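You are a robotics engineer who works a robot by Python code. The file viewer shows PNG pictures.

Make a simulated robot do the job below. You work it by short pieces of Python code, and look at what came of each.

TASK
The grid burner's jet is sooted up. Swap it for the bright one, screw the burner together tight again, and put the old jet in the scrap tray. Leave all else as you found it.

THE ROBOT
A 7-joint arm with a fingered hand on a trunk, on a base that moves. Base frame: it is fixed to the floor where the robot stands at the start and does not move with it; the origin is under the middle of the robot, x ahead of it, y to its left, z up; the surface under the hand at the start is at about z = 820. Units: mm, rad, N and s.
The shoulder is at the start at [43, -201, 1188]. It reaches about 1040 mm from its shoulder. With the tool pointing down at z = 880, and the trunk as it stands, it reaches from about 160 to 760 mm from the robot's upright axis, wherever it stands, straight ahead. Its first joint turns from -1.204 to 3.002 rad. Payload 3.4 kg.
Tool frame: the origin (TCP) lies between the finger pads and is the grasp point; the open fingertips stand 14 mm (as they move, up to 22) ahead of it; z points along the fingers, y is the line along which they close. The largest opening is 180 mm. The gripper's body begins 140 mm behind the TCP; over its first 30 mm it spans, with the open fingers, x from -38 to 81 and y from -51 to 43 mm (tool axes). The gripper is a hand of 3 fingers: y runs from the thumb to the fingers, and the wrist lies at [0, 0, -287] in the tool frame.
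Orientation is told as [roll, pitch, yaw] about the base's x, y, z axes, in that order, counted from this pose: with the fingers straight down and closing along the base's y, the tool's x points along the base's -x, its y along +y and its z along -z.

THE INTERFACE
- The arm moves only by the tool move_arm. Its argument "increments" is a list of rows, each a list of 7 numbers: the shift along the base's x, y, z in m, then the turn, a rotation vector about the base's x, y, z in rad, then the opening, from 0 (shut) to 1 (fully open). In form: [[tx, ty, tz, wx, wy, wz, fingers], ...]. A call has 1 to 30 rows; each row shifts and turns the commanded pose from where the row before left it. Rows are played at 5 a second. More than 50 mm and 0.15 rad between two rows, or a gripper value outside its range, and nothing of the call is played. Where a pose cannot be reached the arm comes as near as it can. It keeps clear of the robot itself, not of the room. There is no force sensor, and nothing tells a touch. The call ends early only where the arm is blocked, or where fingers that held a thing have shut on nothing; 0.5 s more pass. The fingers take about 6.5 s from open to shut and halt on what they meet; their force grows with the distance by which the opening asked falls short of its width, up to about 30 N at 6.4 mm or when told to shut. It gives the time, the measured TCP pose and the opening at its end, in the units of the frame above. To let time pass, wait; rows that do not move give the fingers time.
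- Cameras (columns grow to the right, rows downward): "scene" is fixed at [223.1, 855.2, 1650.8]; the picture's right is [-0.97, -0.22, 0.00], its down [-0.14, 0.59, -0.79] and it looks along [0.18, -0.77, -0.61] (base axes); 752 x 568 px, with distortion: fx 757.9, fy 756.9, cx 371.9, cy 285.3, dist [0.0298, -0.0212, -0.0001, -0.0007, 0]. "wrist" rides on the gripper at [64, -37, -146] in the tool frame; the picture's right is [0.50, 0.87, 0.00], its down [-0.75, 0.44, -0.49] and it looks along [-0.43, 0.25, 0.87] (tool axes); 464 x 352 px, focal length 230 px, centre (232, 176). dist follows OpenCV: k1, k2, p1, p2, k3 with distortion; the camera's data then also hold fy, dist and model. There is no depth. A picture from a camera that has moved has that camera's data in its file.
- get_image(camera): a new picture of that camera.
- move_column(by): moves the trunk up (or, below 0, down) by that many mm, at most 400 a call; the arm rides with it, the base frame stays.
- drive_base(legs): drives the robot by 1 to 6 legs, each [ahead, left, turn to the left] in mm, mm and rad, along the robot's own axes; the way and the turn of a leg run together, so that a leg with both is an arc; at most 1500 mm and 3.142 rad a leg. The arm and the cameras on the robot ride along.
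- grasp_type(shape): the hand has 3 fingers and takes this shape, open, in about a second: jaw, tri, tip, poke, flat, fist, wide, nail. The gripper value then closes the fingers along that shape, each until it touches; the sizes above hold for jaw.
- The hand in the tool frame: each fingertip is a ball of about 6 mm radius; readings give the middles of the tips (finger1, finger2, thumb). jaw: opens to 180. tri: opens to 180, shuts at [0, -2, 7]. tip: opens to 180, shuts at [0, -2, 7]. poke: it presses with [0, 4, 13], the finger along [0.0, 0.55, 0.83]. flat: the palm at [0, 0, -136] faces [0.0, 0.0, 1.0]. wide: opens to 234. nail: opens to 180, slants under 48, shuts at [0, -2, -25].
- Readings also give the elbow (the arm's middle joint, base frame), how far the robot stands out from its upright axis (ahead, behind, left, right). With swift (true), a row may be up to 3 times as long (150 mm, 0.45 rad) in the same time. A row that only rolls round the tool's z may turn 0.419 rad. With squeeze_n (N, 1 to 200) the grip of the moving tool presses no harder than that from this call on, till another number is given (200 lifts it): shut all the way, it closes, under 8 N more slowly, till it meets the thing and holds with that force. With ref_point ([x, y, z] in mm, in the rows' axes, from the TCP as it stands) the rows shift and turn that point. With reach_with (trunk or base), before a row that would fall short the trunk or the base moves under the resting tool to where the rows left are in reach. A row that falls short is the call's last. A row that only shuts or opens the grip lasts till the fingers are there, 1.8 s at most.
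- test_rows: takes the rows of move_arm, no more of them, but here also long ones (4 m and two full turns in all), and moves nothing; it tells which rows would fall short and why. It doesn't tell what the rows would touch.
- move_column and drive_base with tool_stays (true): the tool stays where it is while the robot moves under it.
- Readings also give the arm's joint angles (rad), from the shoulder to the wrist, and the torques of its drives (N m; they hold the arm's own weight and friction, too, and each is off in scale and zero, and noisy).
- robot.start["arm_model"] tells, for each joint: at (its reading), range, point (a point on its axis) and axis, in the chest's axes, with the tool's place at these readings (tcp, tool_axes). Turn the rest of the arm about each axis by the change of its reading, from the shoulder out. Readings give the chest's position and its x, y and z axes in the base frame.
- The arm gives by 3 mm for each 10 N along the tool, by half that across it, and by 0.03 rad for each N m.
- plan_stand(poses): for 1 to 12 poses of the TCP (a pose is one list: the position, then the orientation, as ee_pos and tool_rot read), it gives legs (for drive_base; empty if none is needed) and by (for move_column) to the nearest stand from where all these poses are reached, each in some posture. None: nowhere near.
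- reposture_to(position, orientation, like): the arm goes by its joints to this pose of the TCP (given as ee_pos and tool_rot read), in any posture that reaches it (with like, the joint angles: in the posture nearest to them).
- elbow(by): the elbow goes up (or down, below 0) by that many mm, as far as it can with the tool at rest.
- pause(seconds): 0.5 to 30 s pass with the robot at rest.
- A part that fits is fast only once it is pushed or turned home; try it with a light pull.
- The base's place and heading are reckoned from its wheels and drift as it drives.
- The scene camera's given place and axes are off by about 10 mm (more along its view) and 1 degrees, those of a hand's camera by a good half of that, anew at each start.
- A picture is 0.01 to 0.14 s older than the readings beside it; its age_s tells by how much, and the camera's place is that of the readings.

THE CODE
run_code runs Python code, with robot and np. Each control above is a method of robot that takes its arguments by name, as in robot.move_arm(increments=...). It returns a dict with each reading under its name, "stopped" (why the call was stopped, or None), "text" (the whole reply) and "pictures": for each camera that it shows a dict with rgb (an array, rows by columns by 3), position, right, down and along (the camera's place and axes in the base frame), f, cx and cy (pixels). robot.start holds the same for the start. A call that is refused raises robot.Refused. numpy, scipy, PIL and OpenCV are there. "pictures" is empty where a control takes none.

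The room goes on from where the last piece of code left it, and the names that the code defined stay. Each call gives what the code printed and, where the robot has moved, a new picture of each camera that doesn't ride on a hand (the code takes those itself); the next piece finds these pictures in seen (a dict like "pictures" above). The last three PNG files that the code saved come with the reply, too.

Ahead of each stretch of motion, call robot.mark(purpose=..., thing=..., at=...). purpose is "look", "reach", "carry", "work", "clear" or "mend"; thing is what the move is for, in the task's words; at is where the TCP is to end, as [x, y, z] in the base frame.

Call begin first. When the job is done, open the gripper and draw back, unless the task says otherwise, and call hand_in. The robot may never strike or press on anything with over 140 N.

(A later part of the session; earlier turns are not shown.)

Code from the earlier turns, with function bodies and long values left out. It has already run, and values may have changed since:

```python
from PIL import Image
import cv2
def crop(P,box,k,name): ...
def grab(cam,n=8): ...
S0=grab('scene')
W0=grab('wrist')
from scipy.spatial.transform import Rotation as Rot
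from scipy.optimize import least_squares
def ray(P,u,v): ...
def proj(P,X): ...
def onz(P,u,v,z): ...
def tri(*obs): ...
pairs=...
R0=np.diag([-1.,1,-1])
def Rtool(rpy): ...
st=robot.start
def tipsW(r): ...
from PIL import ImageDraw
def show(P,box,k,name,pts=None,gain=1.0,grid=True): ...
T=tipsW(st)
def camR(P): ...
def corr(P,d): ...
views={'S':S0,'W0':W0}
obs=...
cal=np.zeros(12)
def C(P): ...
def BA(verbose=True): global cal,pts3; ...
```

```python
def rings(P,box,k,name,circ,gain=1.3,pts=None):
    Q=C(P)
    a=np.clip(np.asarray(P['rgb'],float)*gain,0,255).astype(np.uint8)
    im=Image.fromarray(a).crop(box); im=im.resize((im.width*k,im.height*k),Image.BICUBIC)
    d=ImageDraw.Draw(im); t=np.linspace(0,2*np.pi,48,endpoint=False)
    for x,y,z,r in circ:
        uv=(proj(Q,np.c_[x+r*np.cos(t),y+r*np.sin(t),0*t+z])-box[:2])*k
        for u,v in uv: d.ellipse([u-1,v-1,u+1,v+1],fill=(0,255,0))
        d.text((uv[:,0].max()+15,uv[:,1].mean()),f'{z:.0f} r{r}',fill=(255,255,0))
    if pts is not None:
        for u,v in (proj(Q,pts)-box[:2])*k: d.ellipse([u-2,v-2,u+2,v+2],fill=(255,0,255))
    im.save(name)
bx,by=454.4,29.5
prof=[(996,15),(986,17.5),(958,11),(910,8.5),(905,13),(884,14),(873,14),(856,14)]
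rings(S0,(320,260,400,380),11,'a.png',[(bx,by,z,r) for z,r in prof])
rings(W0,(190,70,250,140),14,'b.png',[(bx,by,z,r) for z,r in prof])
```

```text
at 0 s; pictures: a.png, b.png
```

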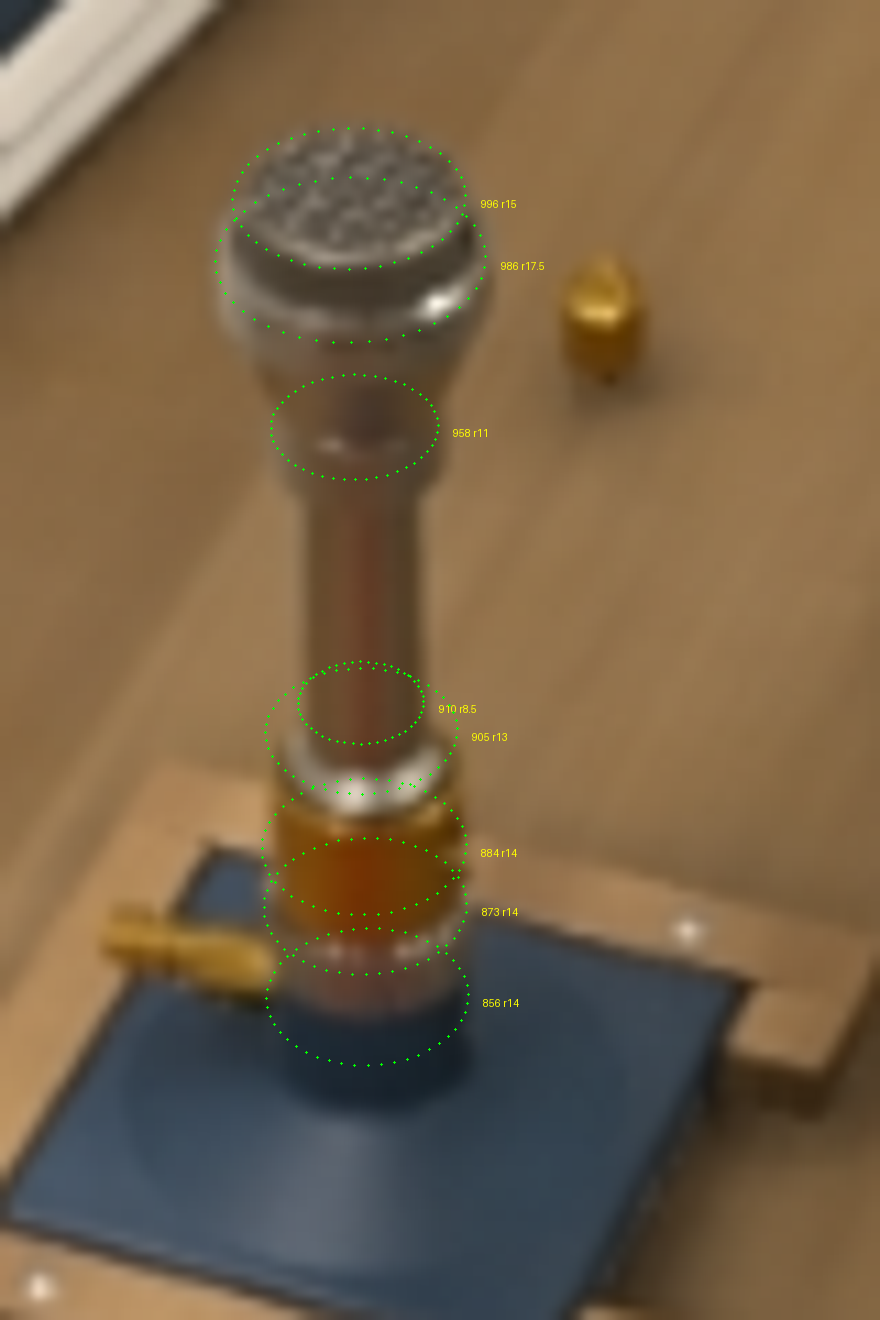

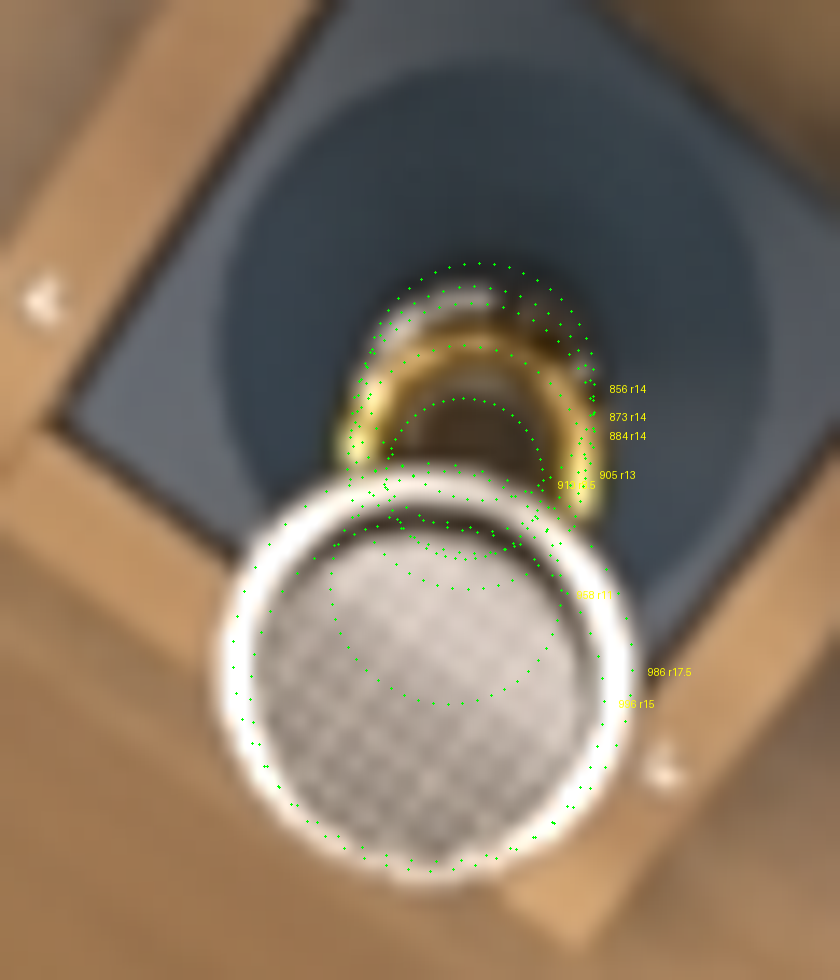

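```python
cmd={'p':np.array(st['ee_pos'],float),'R':Rot.from_euler('xyz',st['tool_rot']),'g':1.0}
last=st; log=[]
def rep(r):
    print('t',r['time'],'pos',r['ee_pos'],'rot',r['tool_rot'],'open',r['opening'],'stopped',r['stopped'])
    print('  tips',r['fingertips']); print('  q',r['joint angles'],'tq',r['joint torques'])
def ease(n,smooth=True):
    t=np.linspace(0,1,n+1)
    s=(t*t*(3-2*t))*0.7+0.3*t if smooth else t
    return s
def play(rows,**kw):
    global last
    rows=np.array(rows,float)
    r=robot.move_arm(increments=rows.tolist(),**kw)
    for w in rows:
        cmd['p']=cmd['p']+w[:3]*1000; cmd['R']=Rot.from_rotvec(w[3:6])*cmd['R']; cmd['g']=w[6]
    last=r; log.append((cmd['p'].copy(),cmd['R'],{k:v for k,v in r.items() if k!='pictures'}))
    rep(r); print('  cmd',cmd['p'],cmd['R'].as_euler('xyz'))
    if r['stopped']: print(r['text'])
    return r
def mk(p=None,dyaw=0,g=None,n=10,smooth=True,tilt=(0,0),gramp=False):
    d=np.zeros(3) if p is None else (np.array(p,float)-cmd['p'])/1000
    g=cmd['g'] if g is None else g/180
    s=ease(n,smooth); ds=np.diff(s)
    return [[*(d*a),tilt[0]*a,tilt[1]*a,dyaw*a,(cmd['g']+(g-cmd['g'])*b) if gramp else g] for a,b in zip(ds,s[1:])]
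robot.mark(purpose='reach',thing='burner barrel',at=[454,29.5,921])
r=play(mk([454,29.5,1022],0.27,58,22,tilt=(-0.002,-0.003)))
print(r['pictures'].keys())
S1=grab('scene');W1=grab('wrist');r1=r
rings(S1,(280,120,440,380),5,'a.png',[],pts=tipsW(r))
rings(W1,(0,0,464,352),3,'b.png',[(454,29.5,996,15)],pts=tipsW(r))
```

```text
t 5.7 pos [451.9, 30.3, 1023.1] rot [0.002, 0.0, 0.267] open 57.0 stopped None
  tips [[30.4, 17.6, 6.6], [-30.4, 16.3, 7.0], [-0.4, -34.6, 8.1]]
  q [1.943, 0.394, -1.616, 1.716, -1.293, 1.6, 2.623] tq [18.95, 0.67, 8.86, -2.3, 0.64, 0.02, 0.07]
  cmd [ 454.    29.5 1022. ] [-0.    0.    0.27]
dict_keys([])
at 6 s; pictures: scene, a.png, b.png
```

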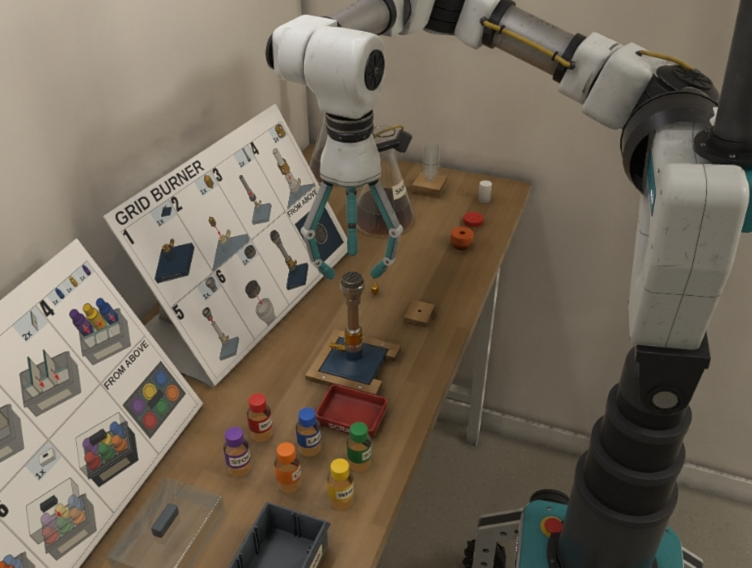

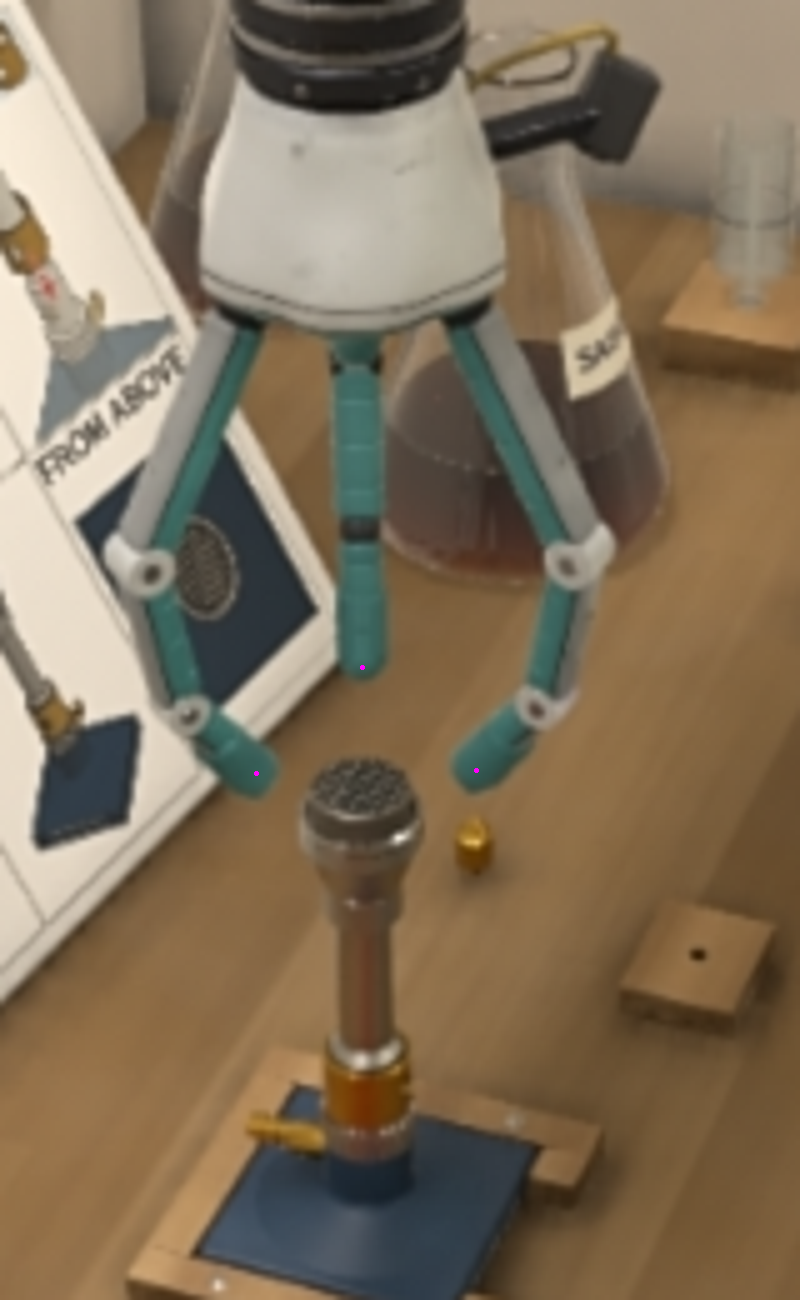

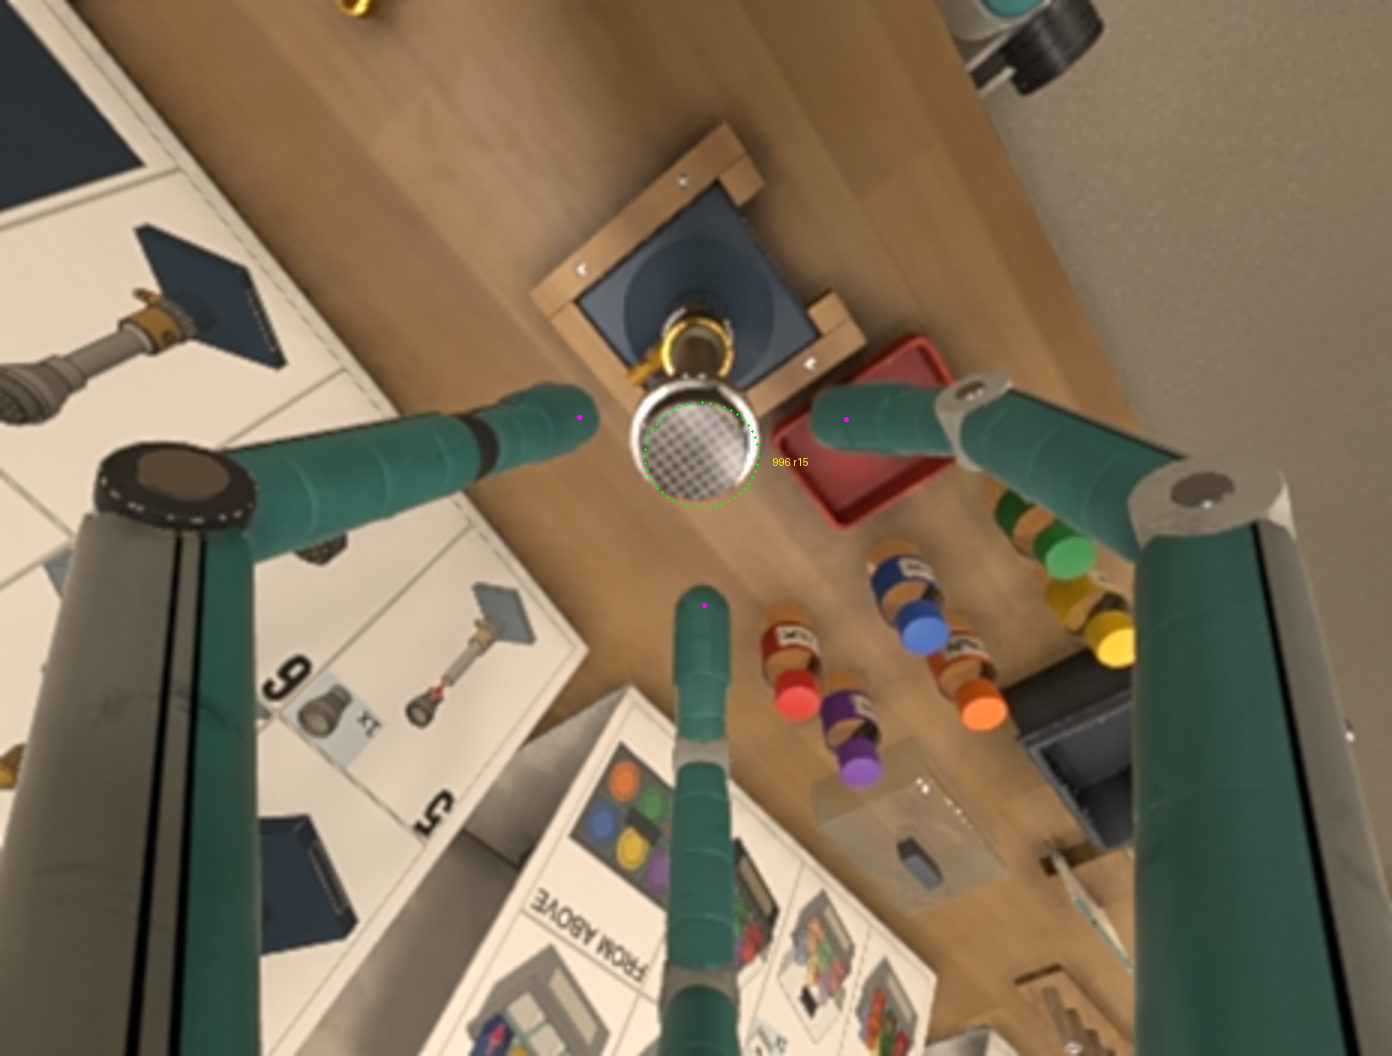

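```python
print({k:v for k,v in W1.items() if k!='rgb'})
for W,r in((W0,st),(W1,r1)):
    Rt=Rtool(r['tool_rot']); print(Rt.T@(W['position']-r['ee_pos']), (Rt.T@camR(W)).T.ravel())
show(W1,(165,30,305,180),8,'a.png',gain=1.2)
show(W0,(175,40,280,145),10,'b.png',gain=1.2)
show(S1,(298,318,408,400),11,'c.png',gain=1.3)
```

```text
{'position': array([ 401.2,  -22.3, 1169.2]), 'right': array([-0.711,  0.703,  0.002]), 'down': array([0.613, 0.618, 0.492]), 'along': array([ 0.345,  0.351, -0.87 ]), 'f': 229.9, 'cx': 232.0, 'cy': 176.0, 'age_s': 0.116, 'sd': np.float64(2.157415681240272)}
[  64.243  -36.105 -147.48 ] [ 0.5    0.866  0.002 -0.753  0.436 -0.493 -0.428  0.245  0.87 ]
[  62.781  -37.067 -146.174] [ 0.5    0.866 -0.    -0.754  0.436 -0.492 -0.426  0.246  0.871]
at 6 s; pictures: a.png, b.png, c.png
```

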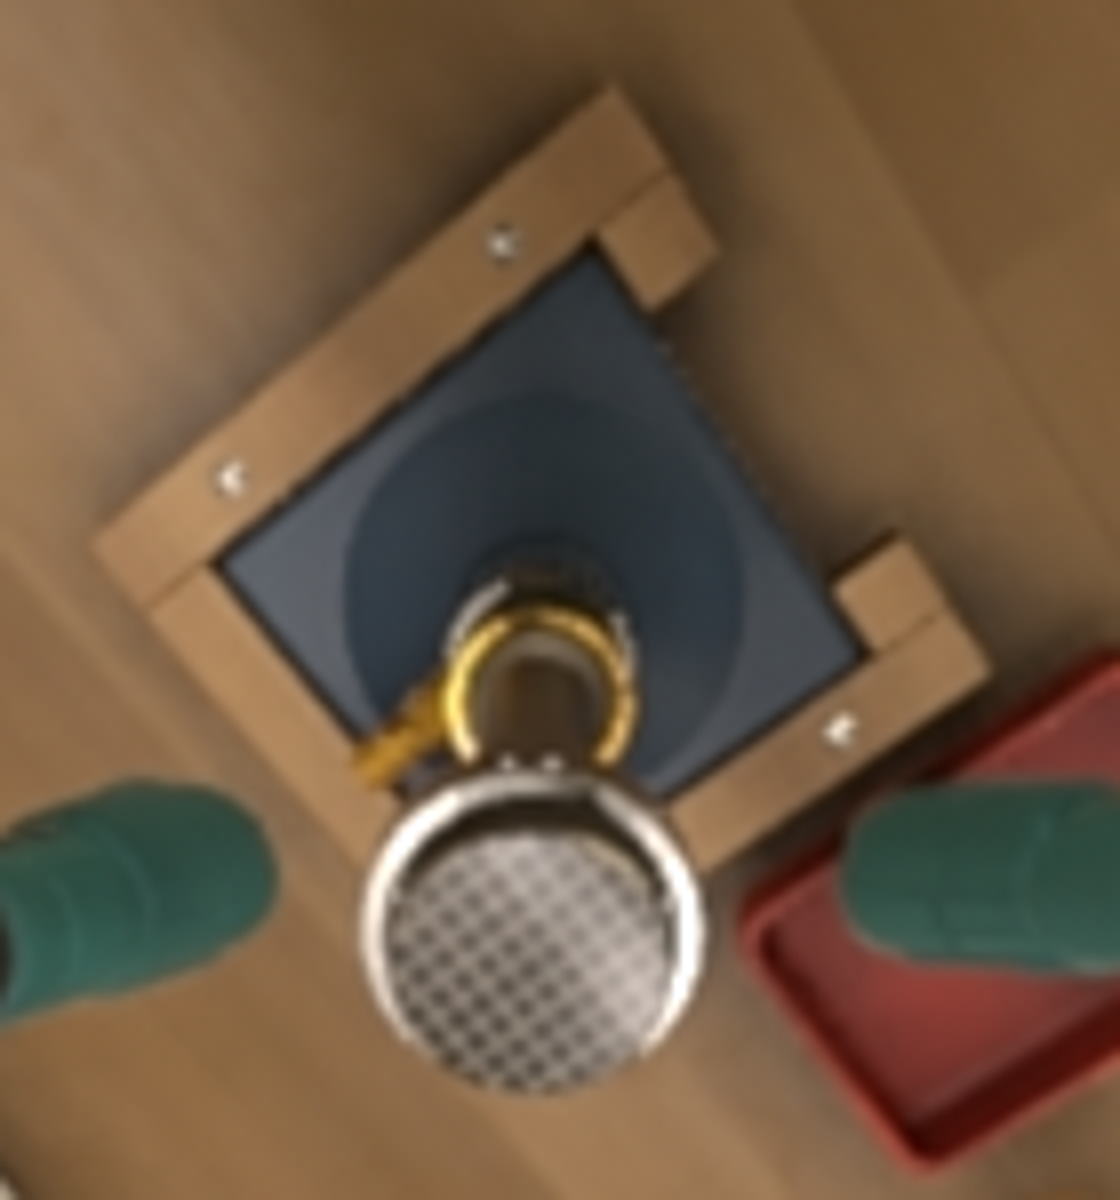

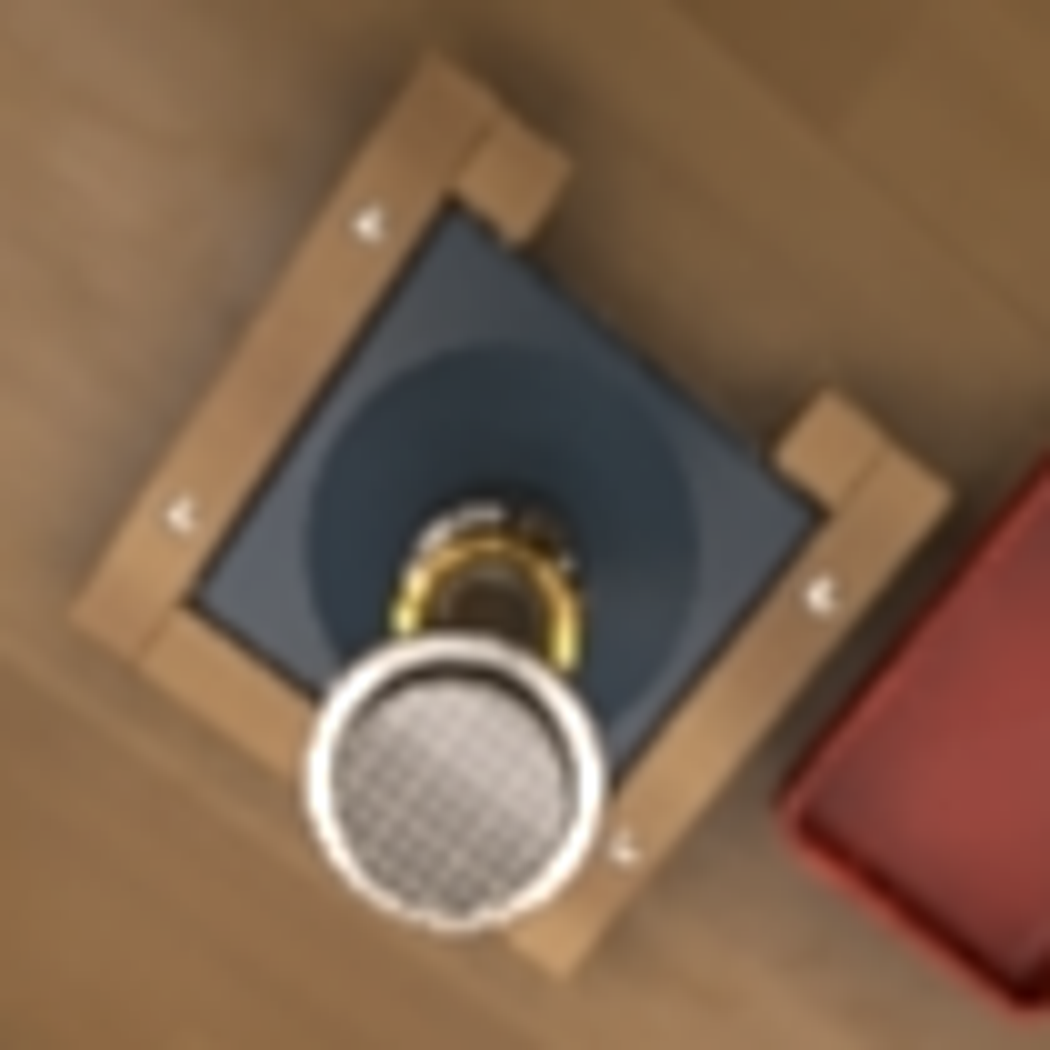

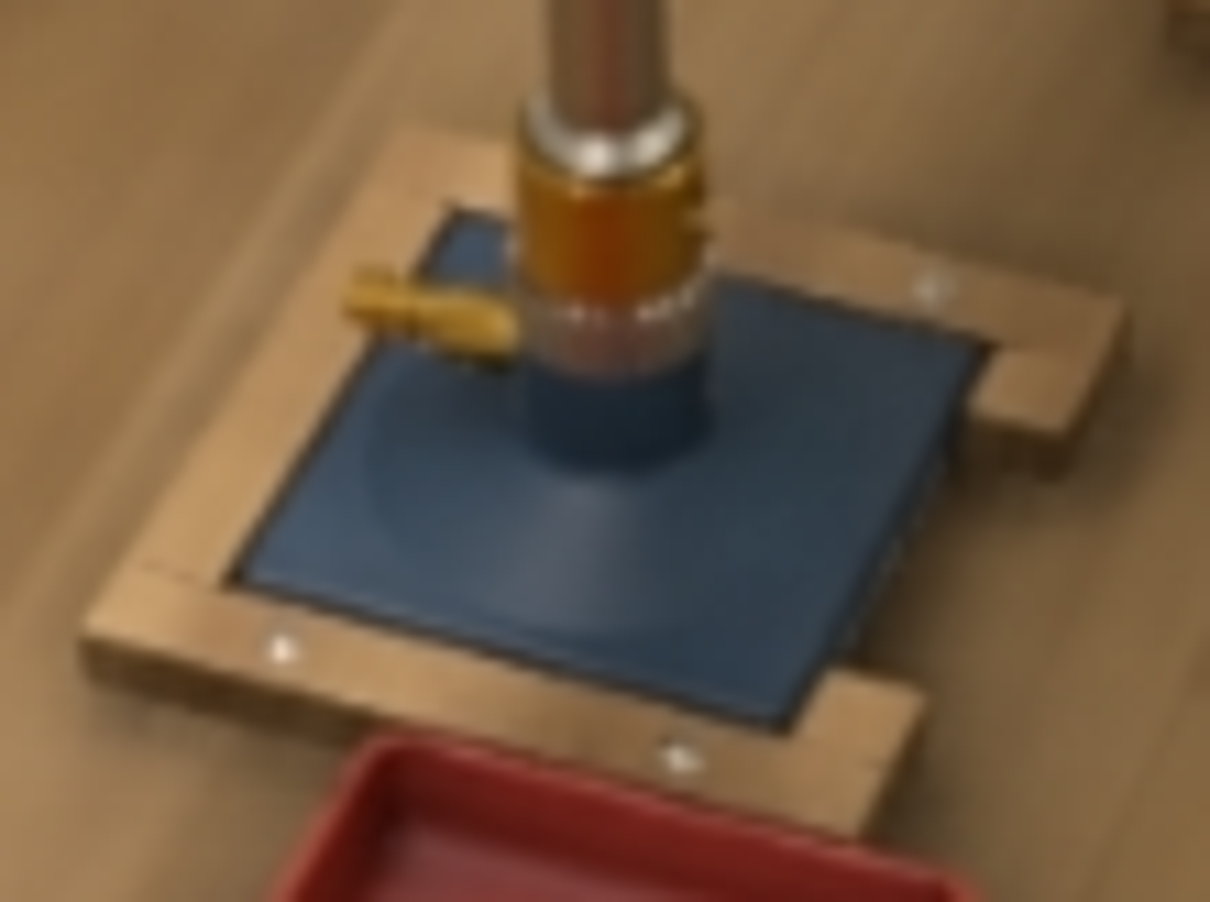

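```python
Rc_t=np.array([[0.5,0.866,0],[-0.754,0.4355,-0.492],[-0.426,0.246,0.8707]]).T
U,_,Vt=np.linalg.svd(Rc_t); Rc_t=U@Vt
pc_t=np.array([64,-37,-146.])
def tcp(W):
    U,_,Vt=np.linalg.svd(camR(W)); Rt=U@Vt@Rc_t.T
    return W['position']-Rt@pc_t,Rt
def tipsC(W,r):
    p,Rt=tcp(W); return p+np.array(r['fingertips'])@Rt.T
def pose(W):
    p,Rt=tcp(W); return p,Rot.from_matrix(Rt@R0).as_euler('xyz')
print(pose(W0),pose(W1))
views['W1']=W1
obs=[o for o in obs if isinstance(o[1],str) and o[1] in('jet','green','blue','sheetR','sheetL','sheetTL','hole')]
def add(v,box,k,d,sg=0.4):
    for n,(u,w) in d.items(): obs.append((v,n,box[0]+u/k,box[1]+w/k,sg))
add('S',(298,318),11,dict(screwA=(932,290),screwB=(282,650),screwC=(680,758),inA=(998,346),inB=(452,203),inC=(786,735),oA=(1125,303),oA2=(1066,432),oC2=(925,695),oD=(80,635)))
add('W0',(175,40),10,dict(screwA=(372,225),screwD=(182,516),screwB=(626,848),screwC=(822,597),inA=(452,194),inB=(185,605),inC=(828,516),oA=(432,48),oA2=(574,160),oC2=(832,386),oC=(957,493),oB=(68,614),oD=(566,982),gridtop=(450,797)))
add('W1',(165,30),8,dict(screwA=(502,243),screwD=(233,479),screwC=(841,731),inA=(594,237),inB=(211,565),inC=(868,657),oA=(614,84),oA2=(721,250),oC2=(905,535),oC=(993,671),oB=(90,546),gridtop=(531,965)))
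add('S',(320,260),11,dict(gridtop=(351,196)))
add('W1',(0,0),3,dict(green=(1070,556),blue=(926,632),sheetL=(588,649)),1.0)
T0=tipsC(W0,st);T1=tipsC(W1,r1)
for X,(u,v) in zip(T0,[(911,1316),(141,1214),(678,932)]): obs.append(('S',X,260+u/6,20+v/6,0.8))
for X,(u,v) in zip(T1,[(474,771),(256,776),(362,659)]): obs.append(('S',X,280+u/5,120+v/5,0.8))
for X,(u,v) in zip(T0,[(1110,277),(702,768),(305,274)]): obs.append(('W0',X,u/3,v/3,2))
for X,(u,v) in zip(T1,[(165+912/8,30+870/8),(702/3,608/3),(165+210/8,30+868/8)]): obs.append(('W1',X,u,v,1.0))
BA()
```

```text
(array([ 443.487,   42.711, 1125.904]), array([0.001, 0.001, 0.   ])) (array([ 453.031,   30.531, 1023.243]), array([0.002, 0.   , 0.267]))
cal [-2.468 -2.031 -4.229 -0.008 -0.009 -0.002  0.553  0.681  3.761  0.009 -0.015 -0.008] 
sd [3.79  4.798 4.883 0.005 0.004 0.004 0.653 0.562 0.94  0.002 0.003 0.004] cost 14.161045785146062 144
blue [472.705 204.727 893.66 ] [1.256 1.467 1.785]
green [399.328 214.515 893.83 ] [1.202 1.505 1.697]
gridtop [455.162  28.361 995.151] [0.466 0.457 0.943]
hole [ 376.917 -113.217  832.844] [1.394 2.295 3.963]
inA [408.23   -8.368 832.306] [0.661 0.733 1.922]
inB [491.946 -18.558 833.794] [0.763 0.726 2.051]
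inC [419.724  74.767 832.58 ] [0.7   0.816 1.642]
jet [ 465.333 -154.995  832.52 ] [1.761 2.808 4.561]
oA [391.397 -21.542 832.411] [0.685 0.769 1.967]
oA2 [394.479   7.299 832.634] [0.677 0.768 1.845]
oB [500.42  -35.016 846.907] [ 4.486  1.103 15.034]
oC [405.546  93.954 827.454] [0.786 2.1   6.678]
oC2 [401.918  63.205 832.864] [0.689 0.823 1.657]
oD [519.447  78.219 832.588] [0.954 1.052 1.935]
screwA [419.596 -18.129 832.078] [0.659 0.728 1.983]
screwB [490.862  74.752 832.592] [0.873 1.005 1.892]
screwC [432.28   81.786 832.083] [0.699 0.823 1.637]
screwD [476.791 -25.155 839.66 ] [ 3.341  0.806 14.806]
sheetL [649.109 124.644 825.209] [1.895 1.645 2.616]
sheetR [ 541.21  -284.476  820.796] [2.828 5.085 6.556]
sheetTL [ 790.868   86.293 1087.039] [2.583 1.995 1.755]
  res S [ 462.546   -2.722 1015.079] [-0.239  1.665]
at 6 s; pictures: none, as the robot has not moved
```

```python
bx,by=455.3,28.4
prof=[(995,15),(986,18),(950,11),(902,8),(897,13),(876,13),(862,14),(845,14)]
rings(S1,(320,260,400,380),11,'a.png',[(bx,by,z,r) for z,r in prof])
rings(W1,(190,70,280,180),10,'b.png',[(bx,by,z,r) for z,r in prof])
t=robot.test_rows(increments=[[0.002,-0.002,-0.097,0,0,0,0.3]]+[[0,0,0,0,0,0.5,0.3]]*12)
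print(t['text'])
```

```text
would fall short: row 13 (row 13: joint 7 at its end (1 is at the shoulder); short by 0.0 mm and 0.332 rad; another posture of the arm reaches the last pose; with reach_with the robot looks for a place from which the rows are in reach)
fingertips at the last pose, as now bent (base frame): [[425.0, 46.0, 919.0], [485.0, 45.0, 920.0], [454.0, -6.0, 919.0]]
at 6 s; pictures: scene, a.png, b.png
```

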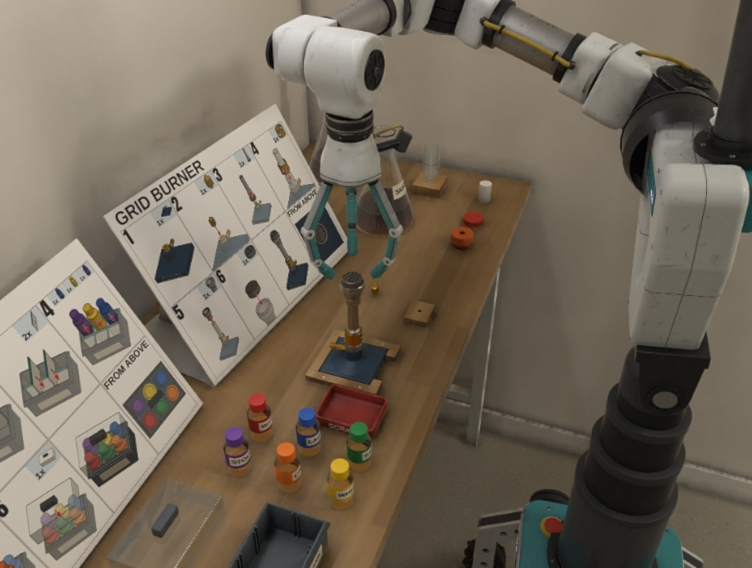

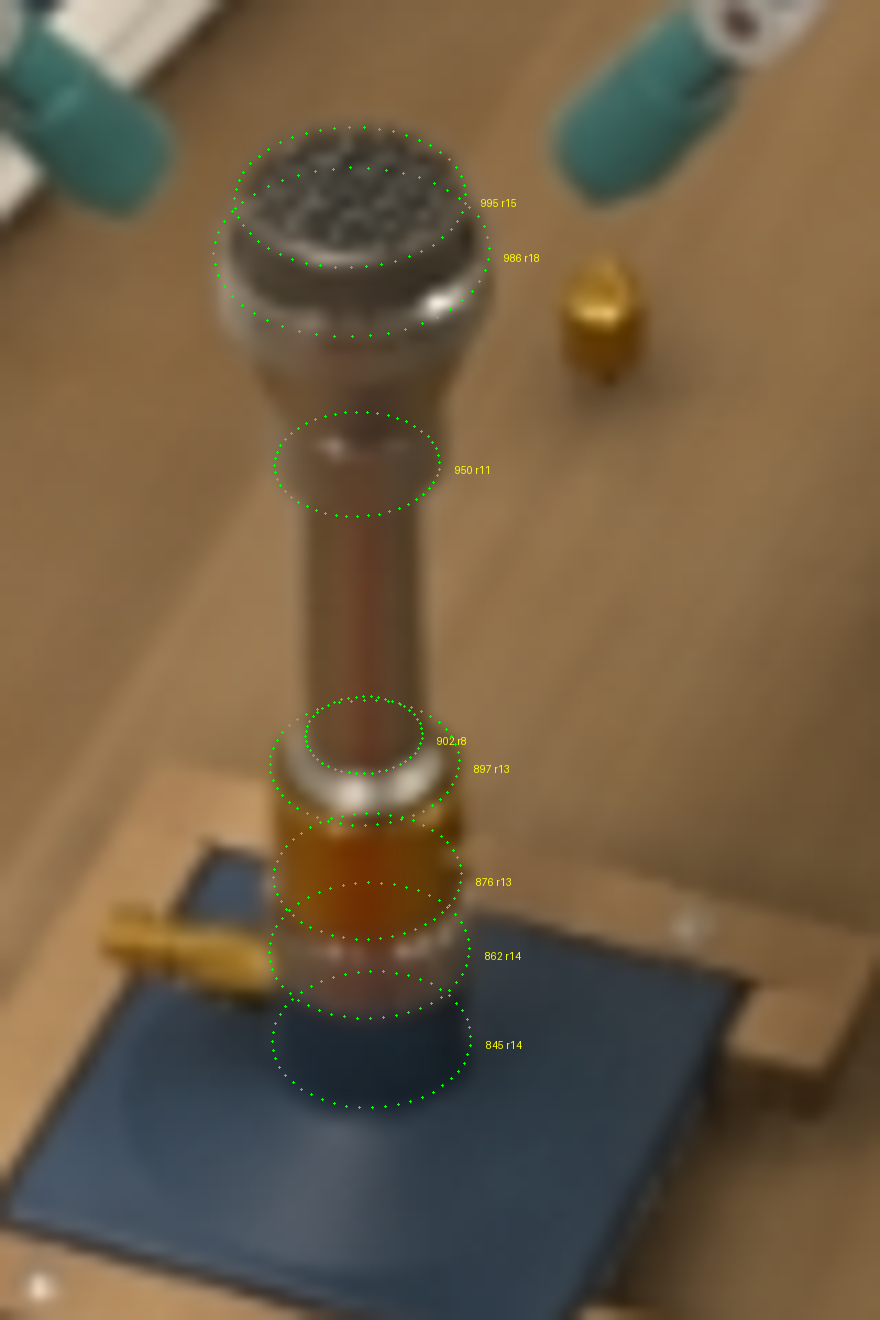

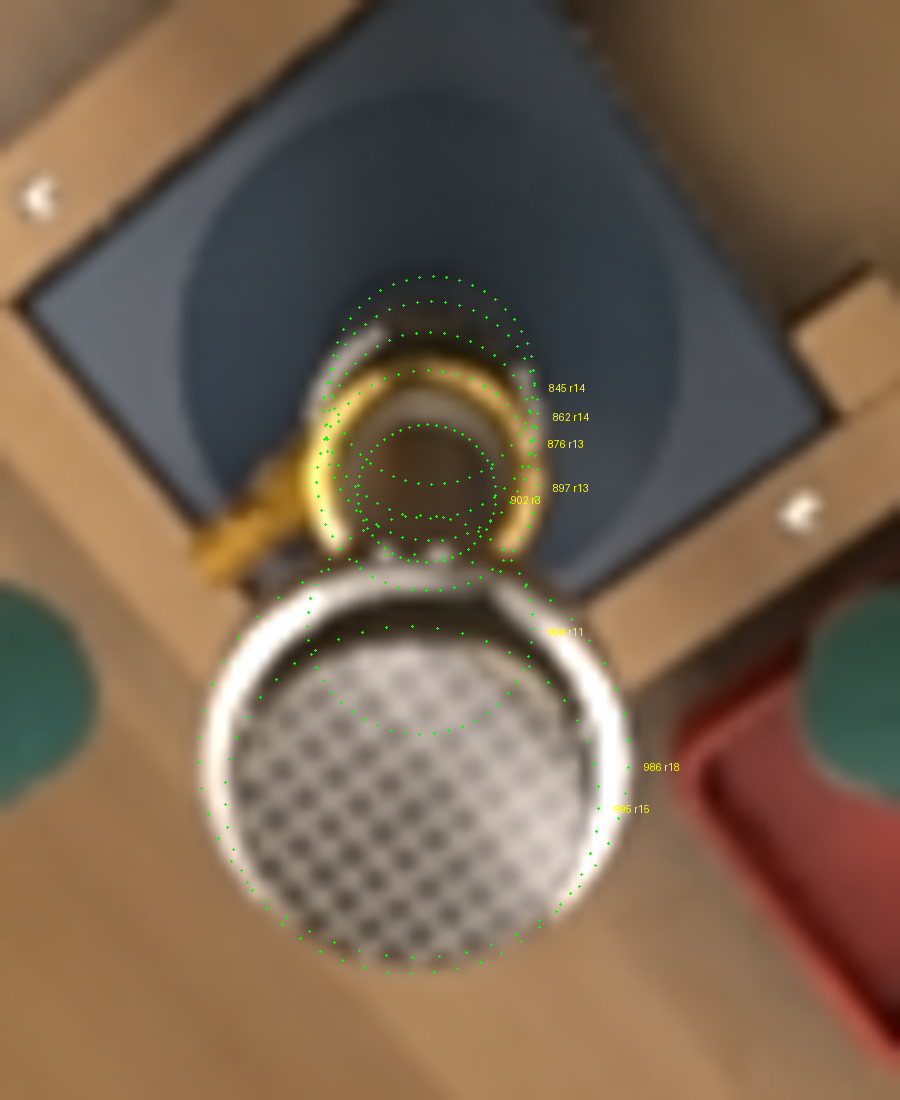

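```python
robot.mark(purpose='reach',thing='burner barrel',at=[455.2,28.3,939])
rows=mk([456.2,27.3,938],0,58,10)
for w in rows[6:]: w[6]=34/180
r=play(rows)
def look(n=4):
    global S,W
    S=grab('scene',n);W=grab('wrist',n); print('  tcp',*pose(W)); t=tipsC(W,last); print('  tips centre',t.mean(0)); return S,W
S2,W2=look();r2=r
prof=[(995,14.7),(986,17.7),(950,11),(902,8),(897,13.5),(876,13.5),(862,14),(845,14)]
rings(S,(300,240,410,380),9,'a.png',[(bx,by,z,r) for z,r in prof],pts=tipsC(W,r))
rings(W,(150,100,320,290),6,'b.png',[(bx,by,z,r) for z,r in prof],pts=tipsC(W,r))
```

```text
t 8.2 pos [454.2, 29.3, 940.3] rot [0.002, 0.0, 0.267] open 34.0 stopped None
  tips [[21.9, 12.4, 7.5], [-21.9, 11.4, 8.0], [-0.2, -24.4, 7.4]]
  q [1.831, 0.401, -1.689, 1.759, -1.415, 1.496, 2.648] tq [19.82, 0.74, 8.99, -0.54, 0.74, 0.04, 0.07]
  cmd [456.2  27.3 938. ] [-0.    0.    0.27]
  tcp [453.507  30.167 940.083] [ 0.002 -0.     0.267]
  tips centre [453.621  30.008 932.45 ]
at 8 s; pictures: scene, a.png, b.png
```

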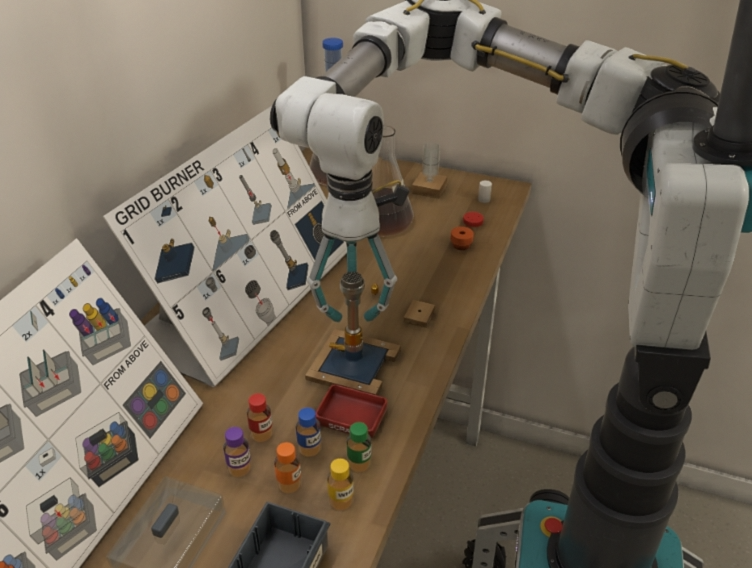

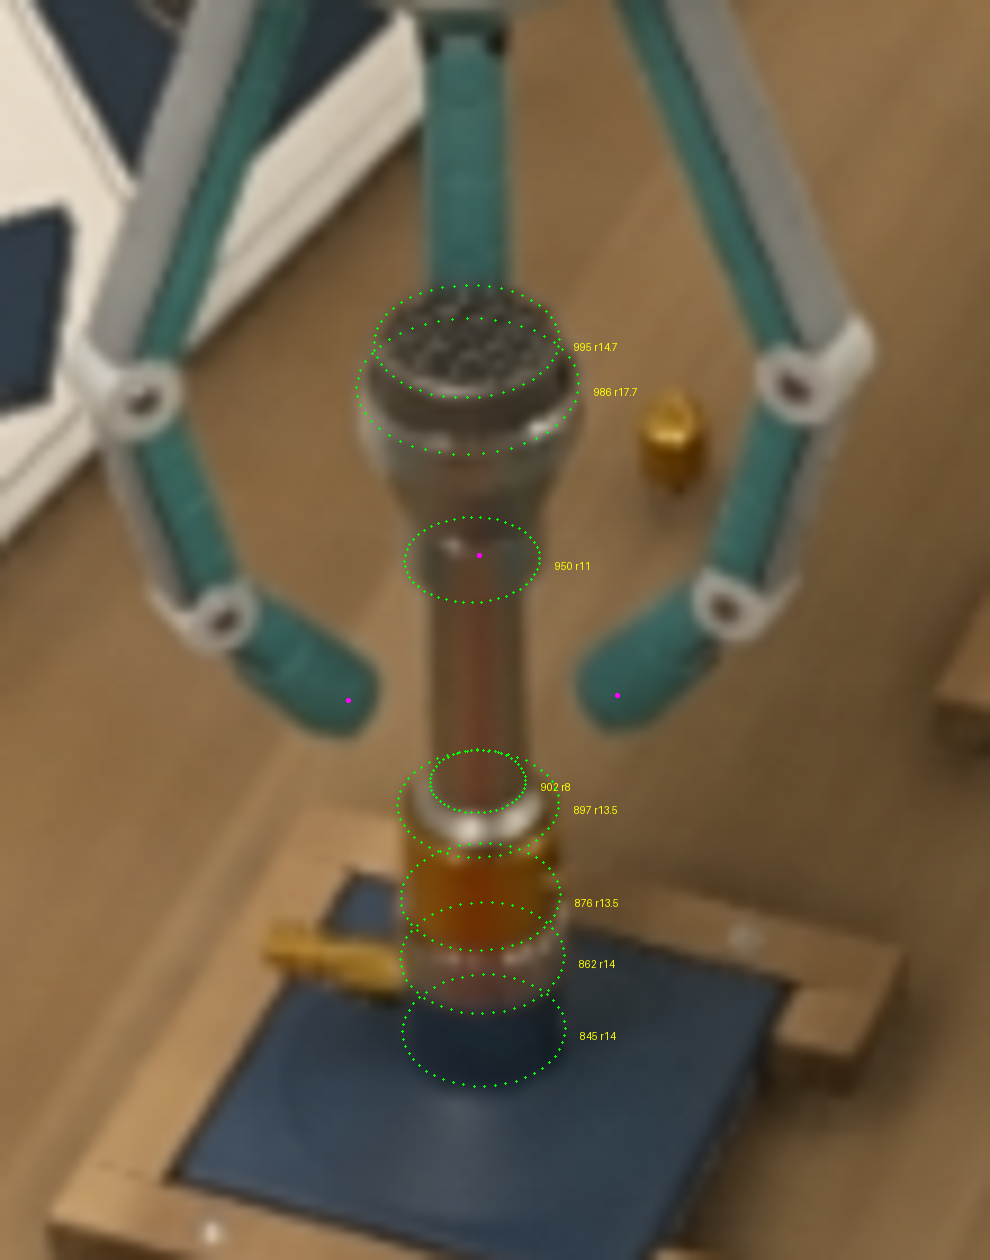

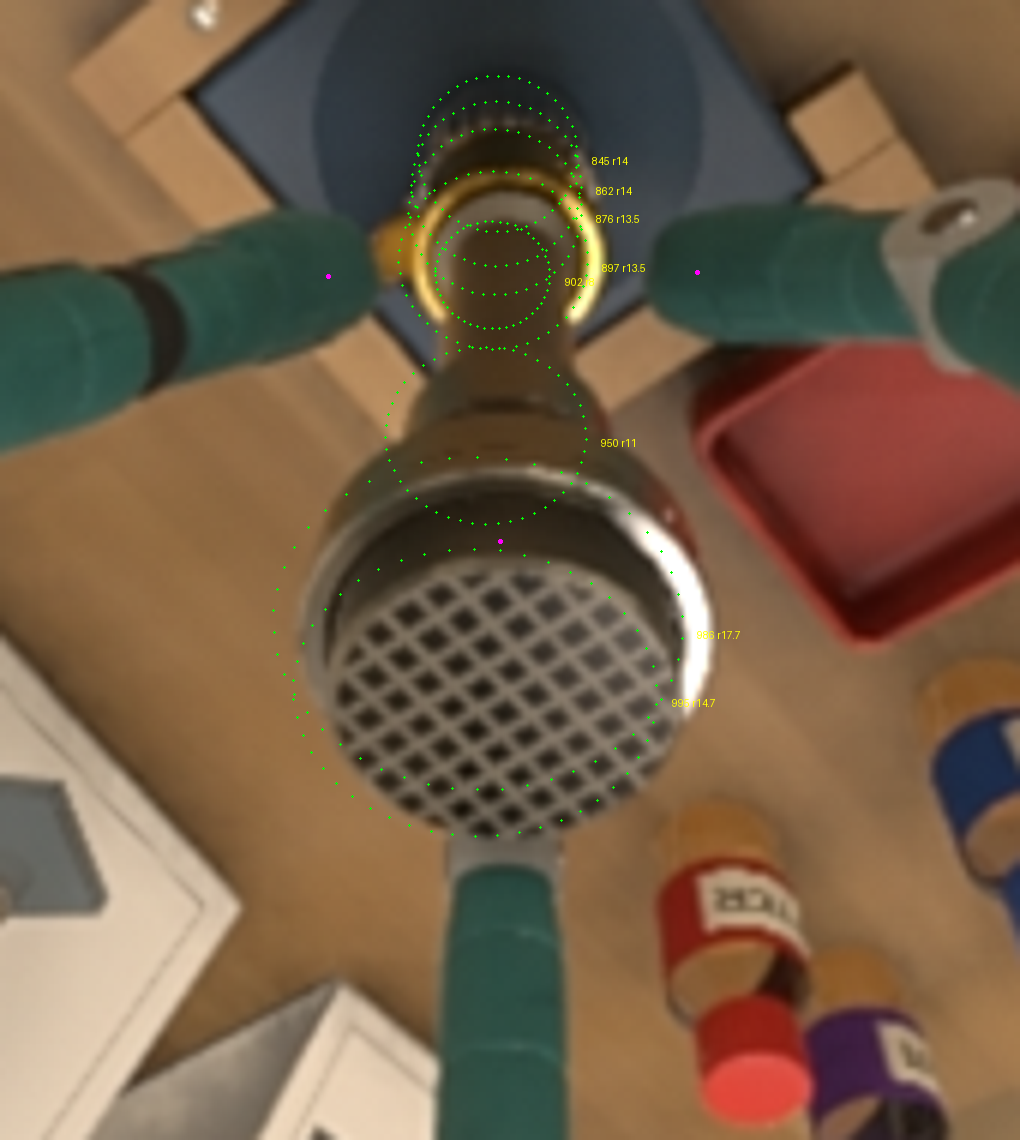

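```python
r=play([[0,0,0,0,0,0,0]])
S3,W3=look();r3=r
rings(S,(300,240,410,380),9,'a.png',[],pts=tipsC(W,r))
rings(W,(150,100,320,290),6,'b.png',[],pts=tipsC(W,r))
```

```text
t 9.8 pos [454.1, 29.1, 938.0] rot [0.002, 0.001, 0.267] open 14.6 stopped None
  tips [[9.2, 5.9, 7.1], [-10.1, 4.8, 7.2], [-0.5, -12.2, 5.3]]
  q [1.829, 0.401, -1.689, 1.761, -1.417, 1.494, 2.648] tq [19.81, 1.18, 9.51, -1.06, 0.84, -0.22, 0.09]
  cmd [456.2  27.3 938. ] [-0.    0.    0.27]
  tcp [454.683  29.075 938.942] [0.002 0.001 0.267]
  tips centre [455.257  28.729 932.407]
at 10 s; pictures: scene, a.png, b.png
```

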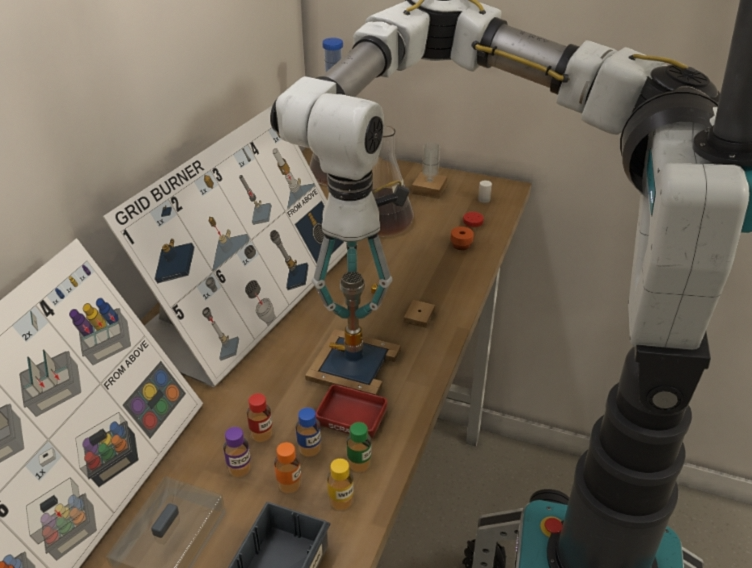

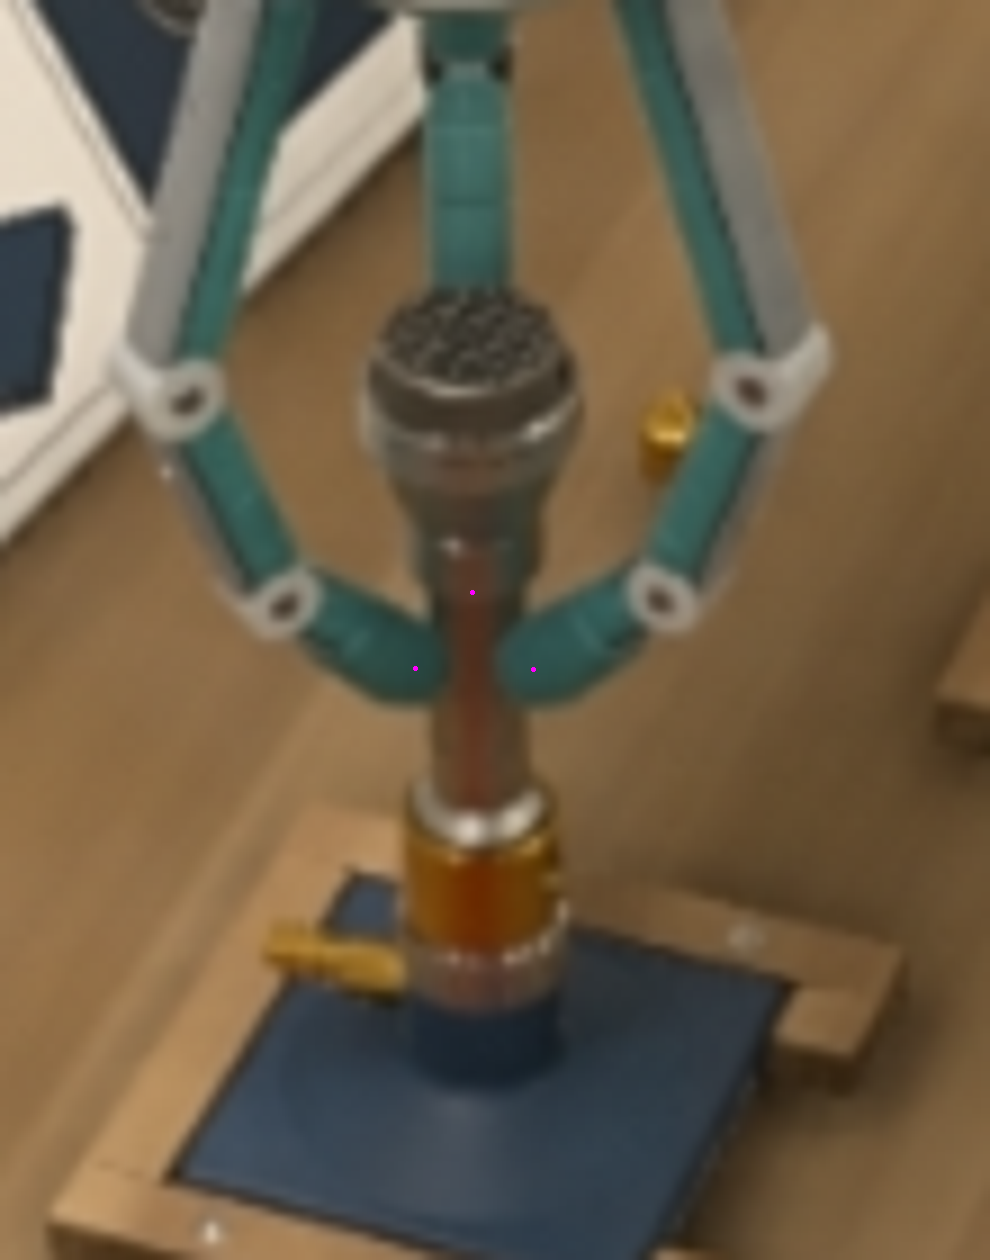

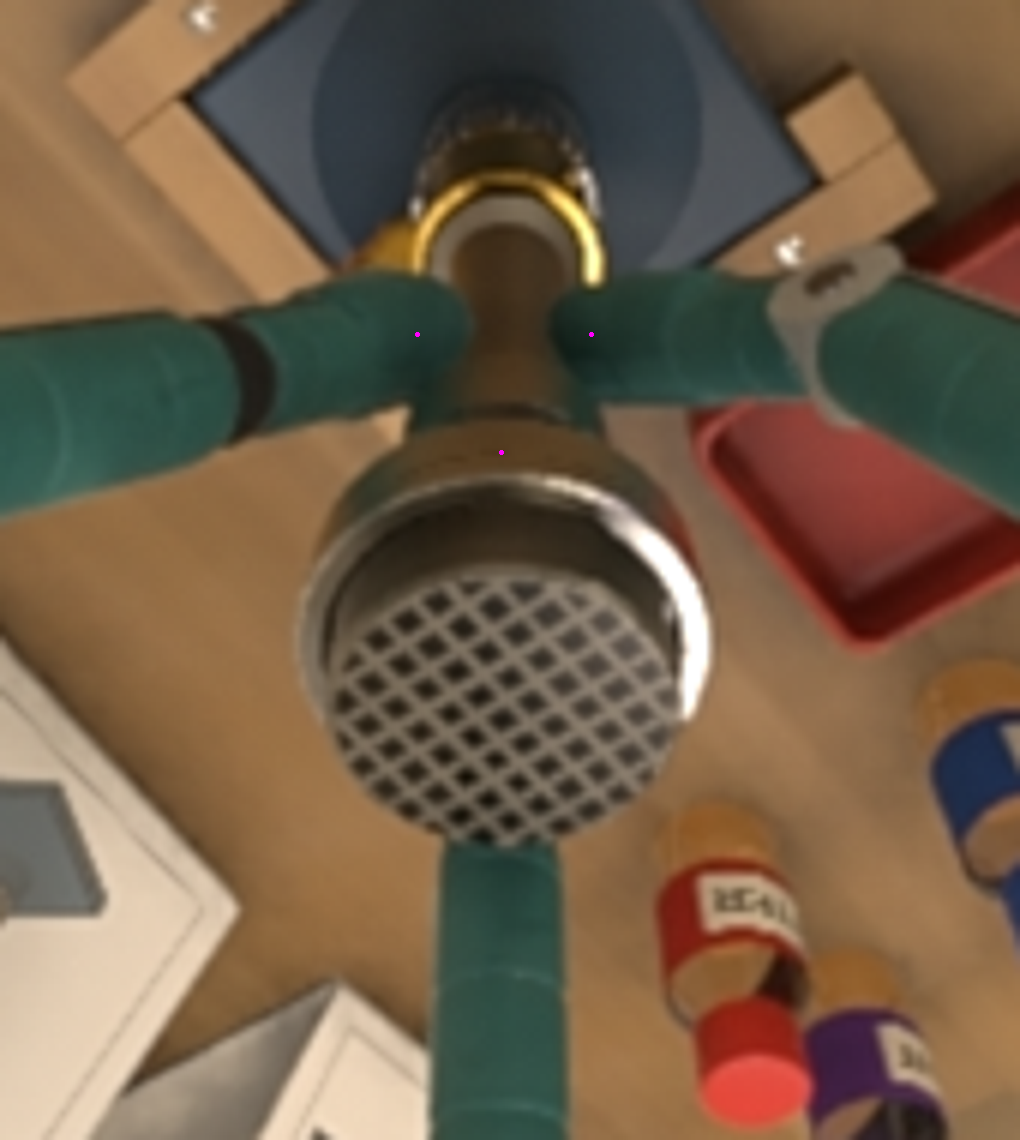

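```python
robot.mark(purpose='work',thing='burner barrel (unscrew)',at=[455.2,28.3,942])
r=play(mk(cmd['p']+[0,0,0.5],1.5,0,14))
S4,W4=look();r4=r
rings(S,(300,240,410,380),9,'a.png',[],pts=tipsC(W,r))
rings(W,(150,100,320,290),6,'b.png',[],pts=tipsC(W,r))
```

```text
t 13.1 pos [458.8, 25.8, 937.6] rot [-0.02, 0.017, 1.777] open 4.2 stopped None
  tips [[-30.0, 7.7, -8.2], [-0.7, -19.3, -0.9], [0.2, -1.6, 1.2]]
  q [1.787, 0.398, -1.637, 1.77, -1.478, 1.545, 1.161] tq [20.33, -1.55, 12.47, 1.67, 3.8, -0.76, 0.0]
  cmd [456.2  27.3 938.5] [-0.    0.    1.77]
  tcp [457.535  26.725 937.103] [-0.022  0.018  1.777]
  tips centre [459.689  37.613 939.65 ]
at 13 s; pictures: scene, a.png, b.png
```

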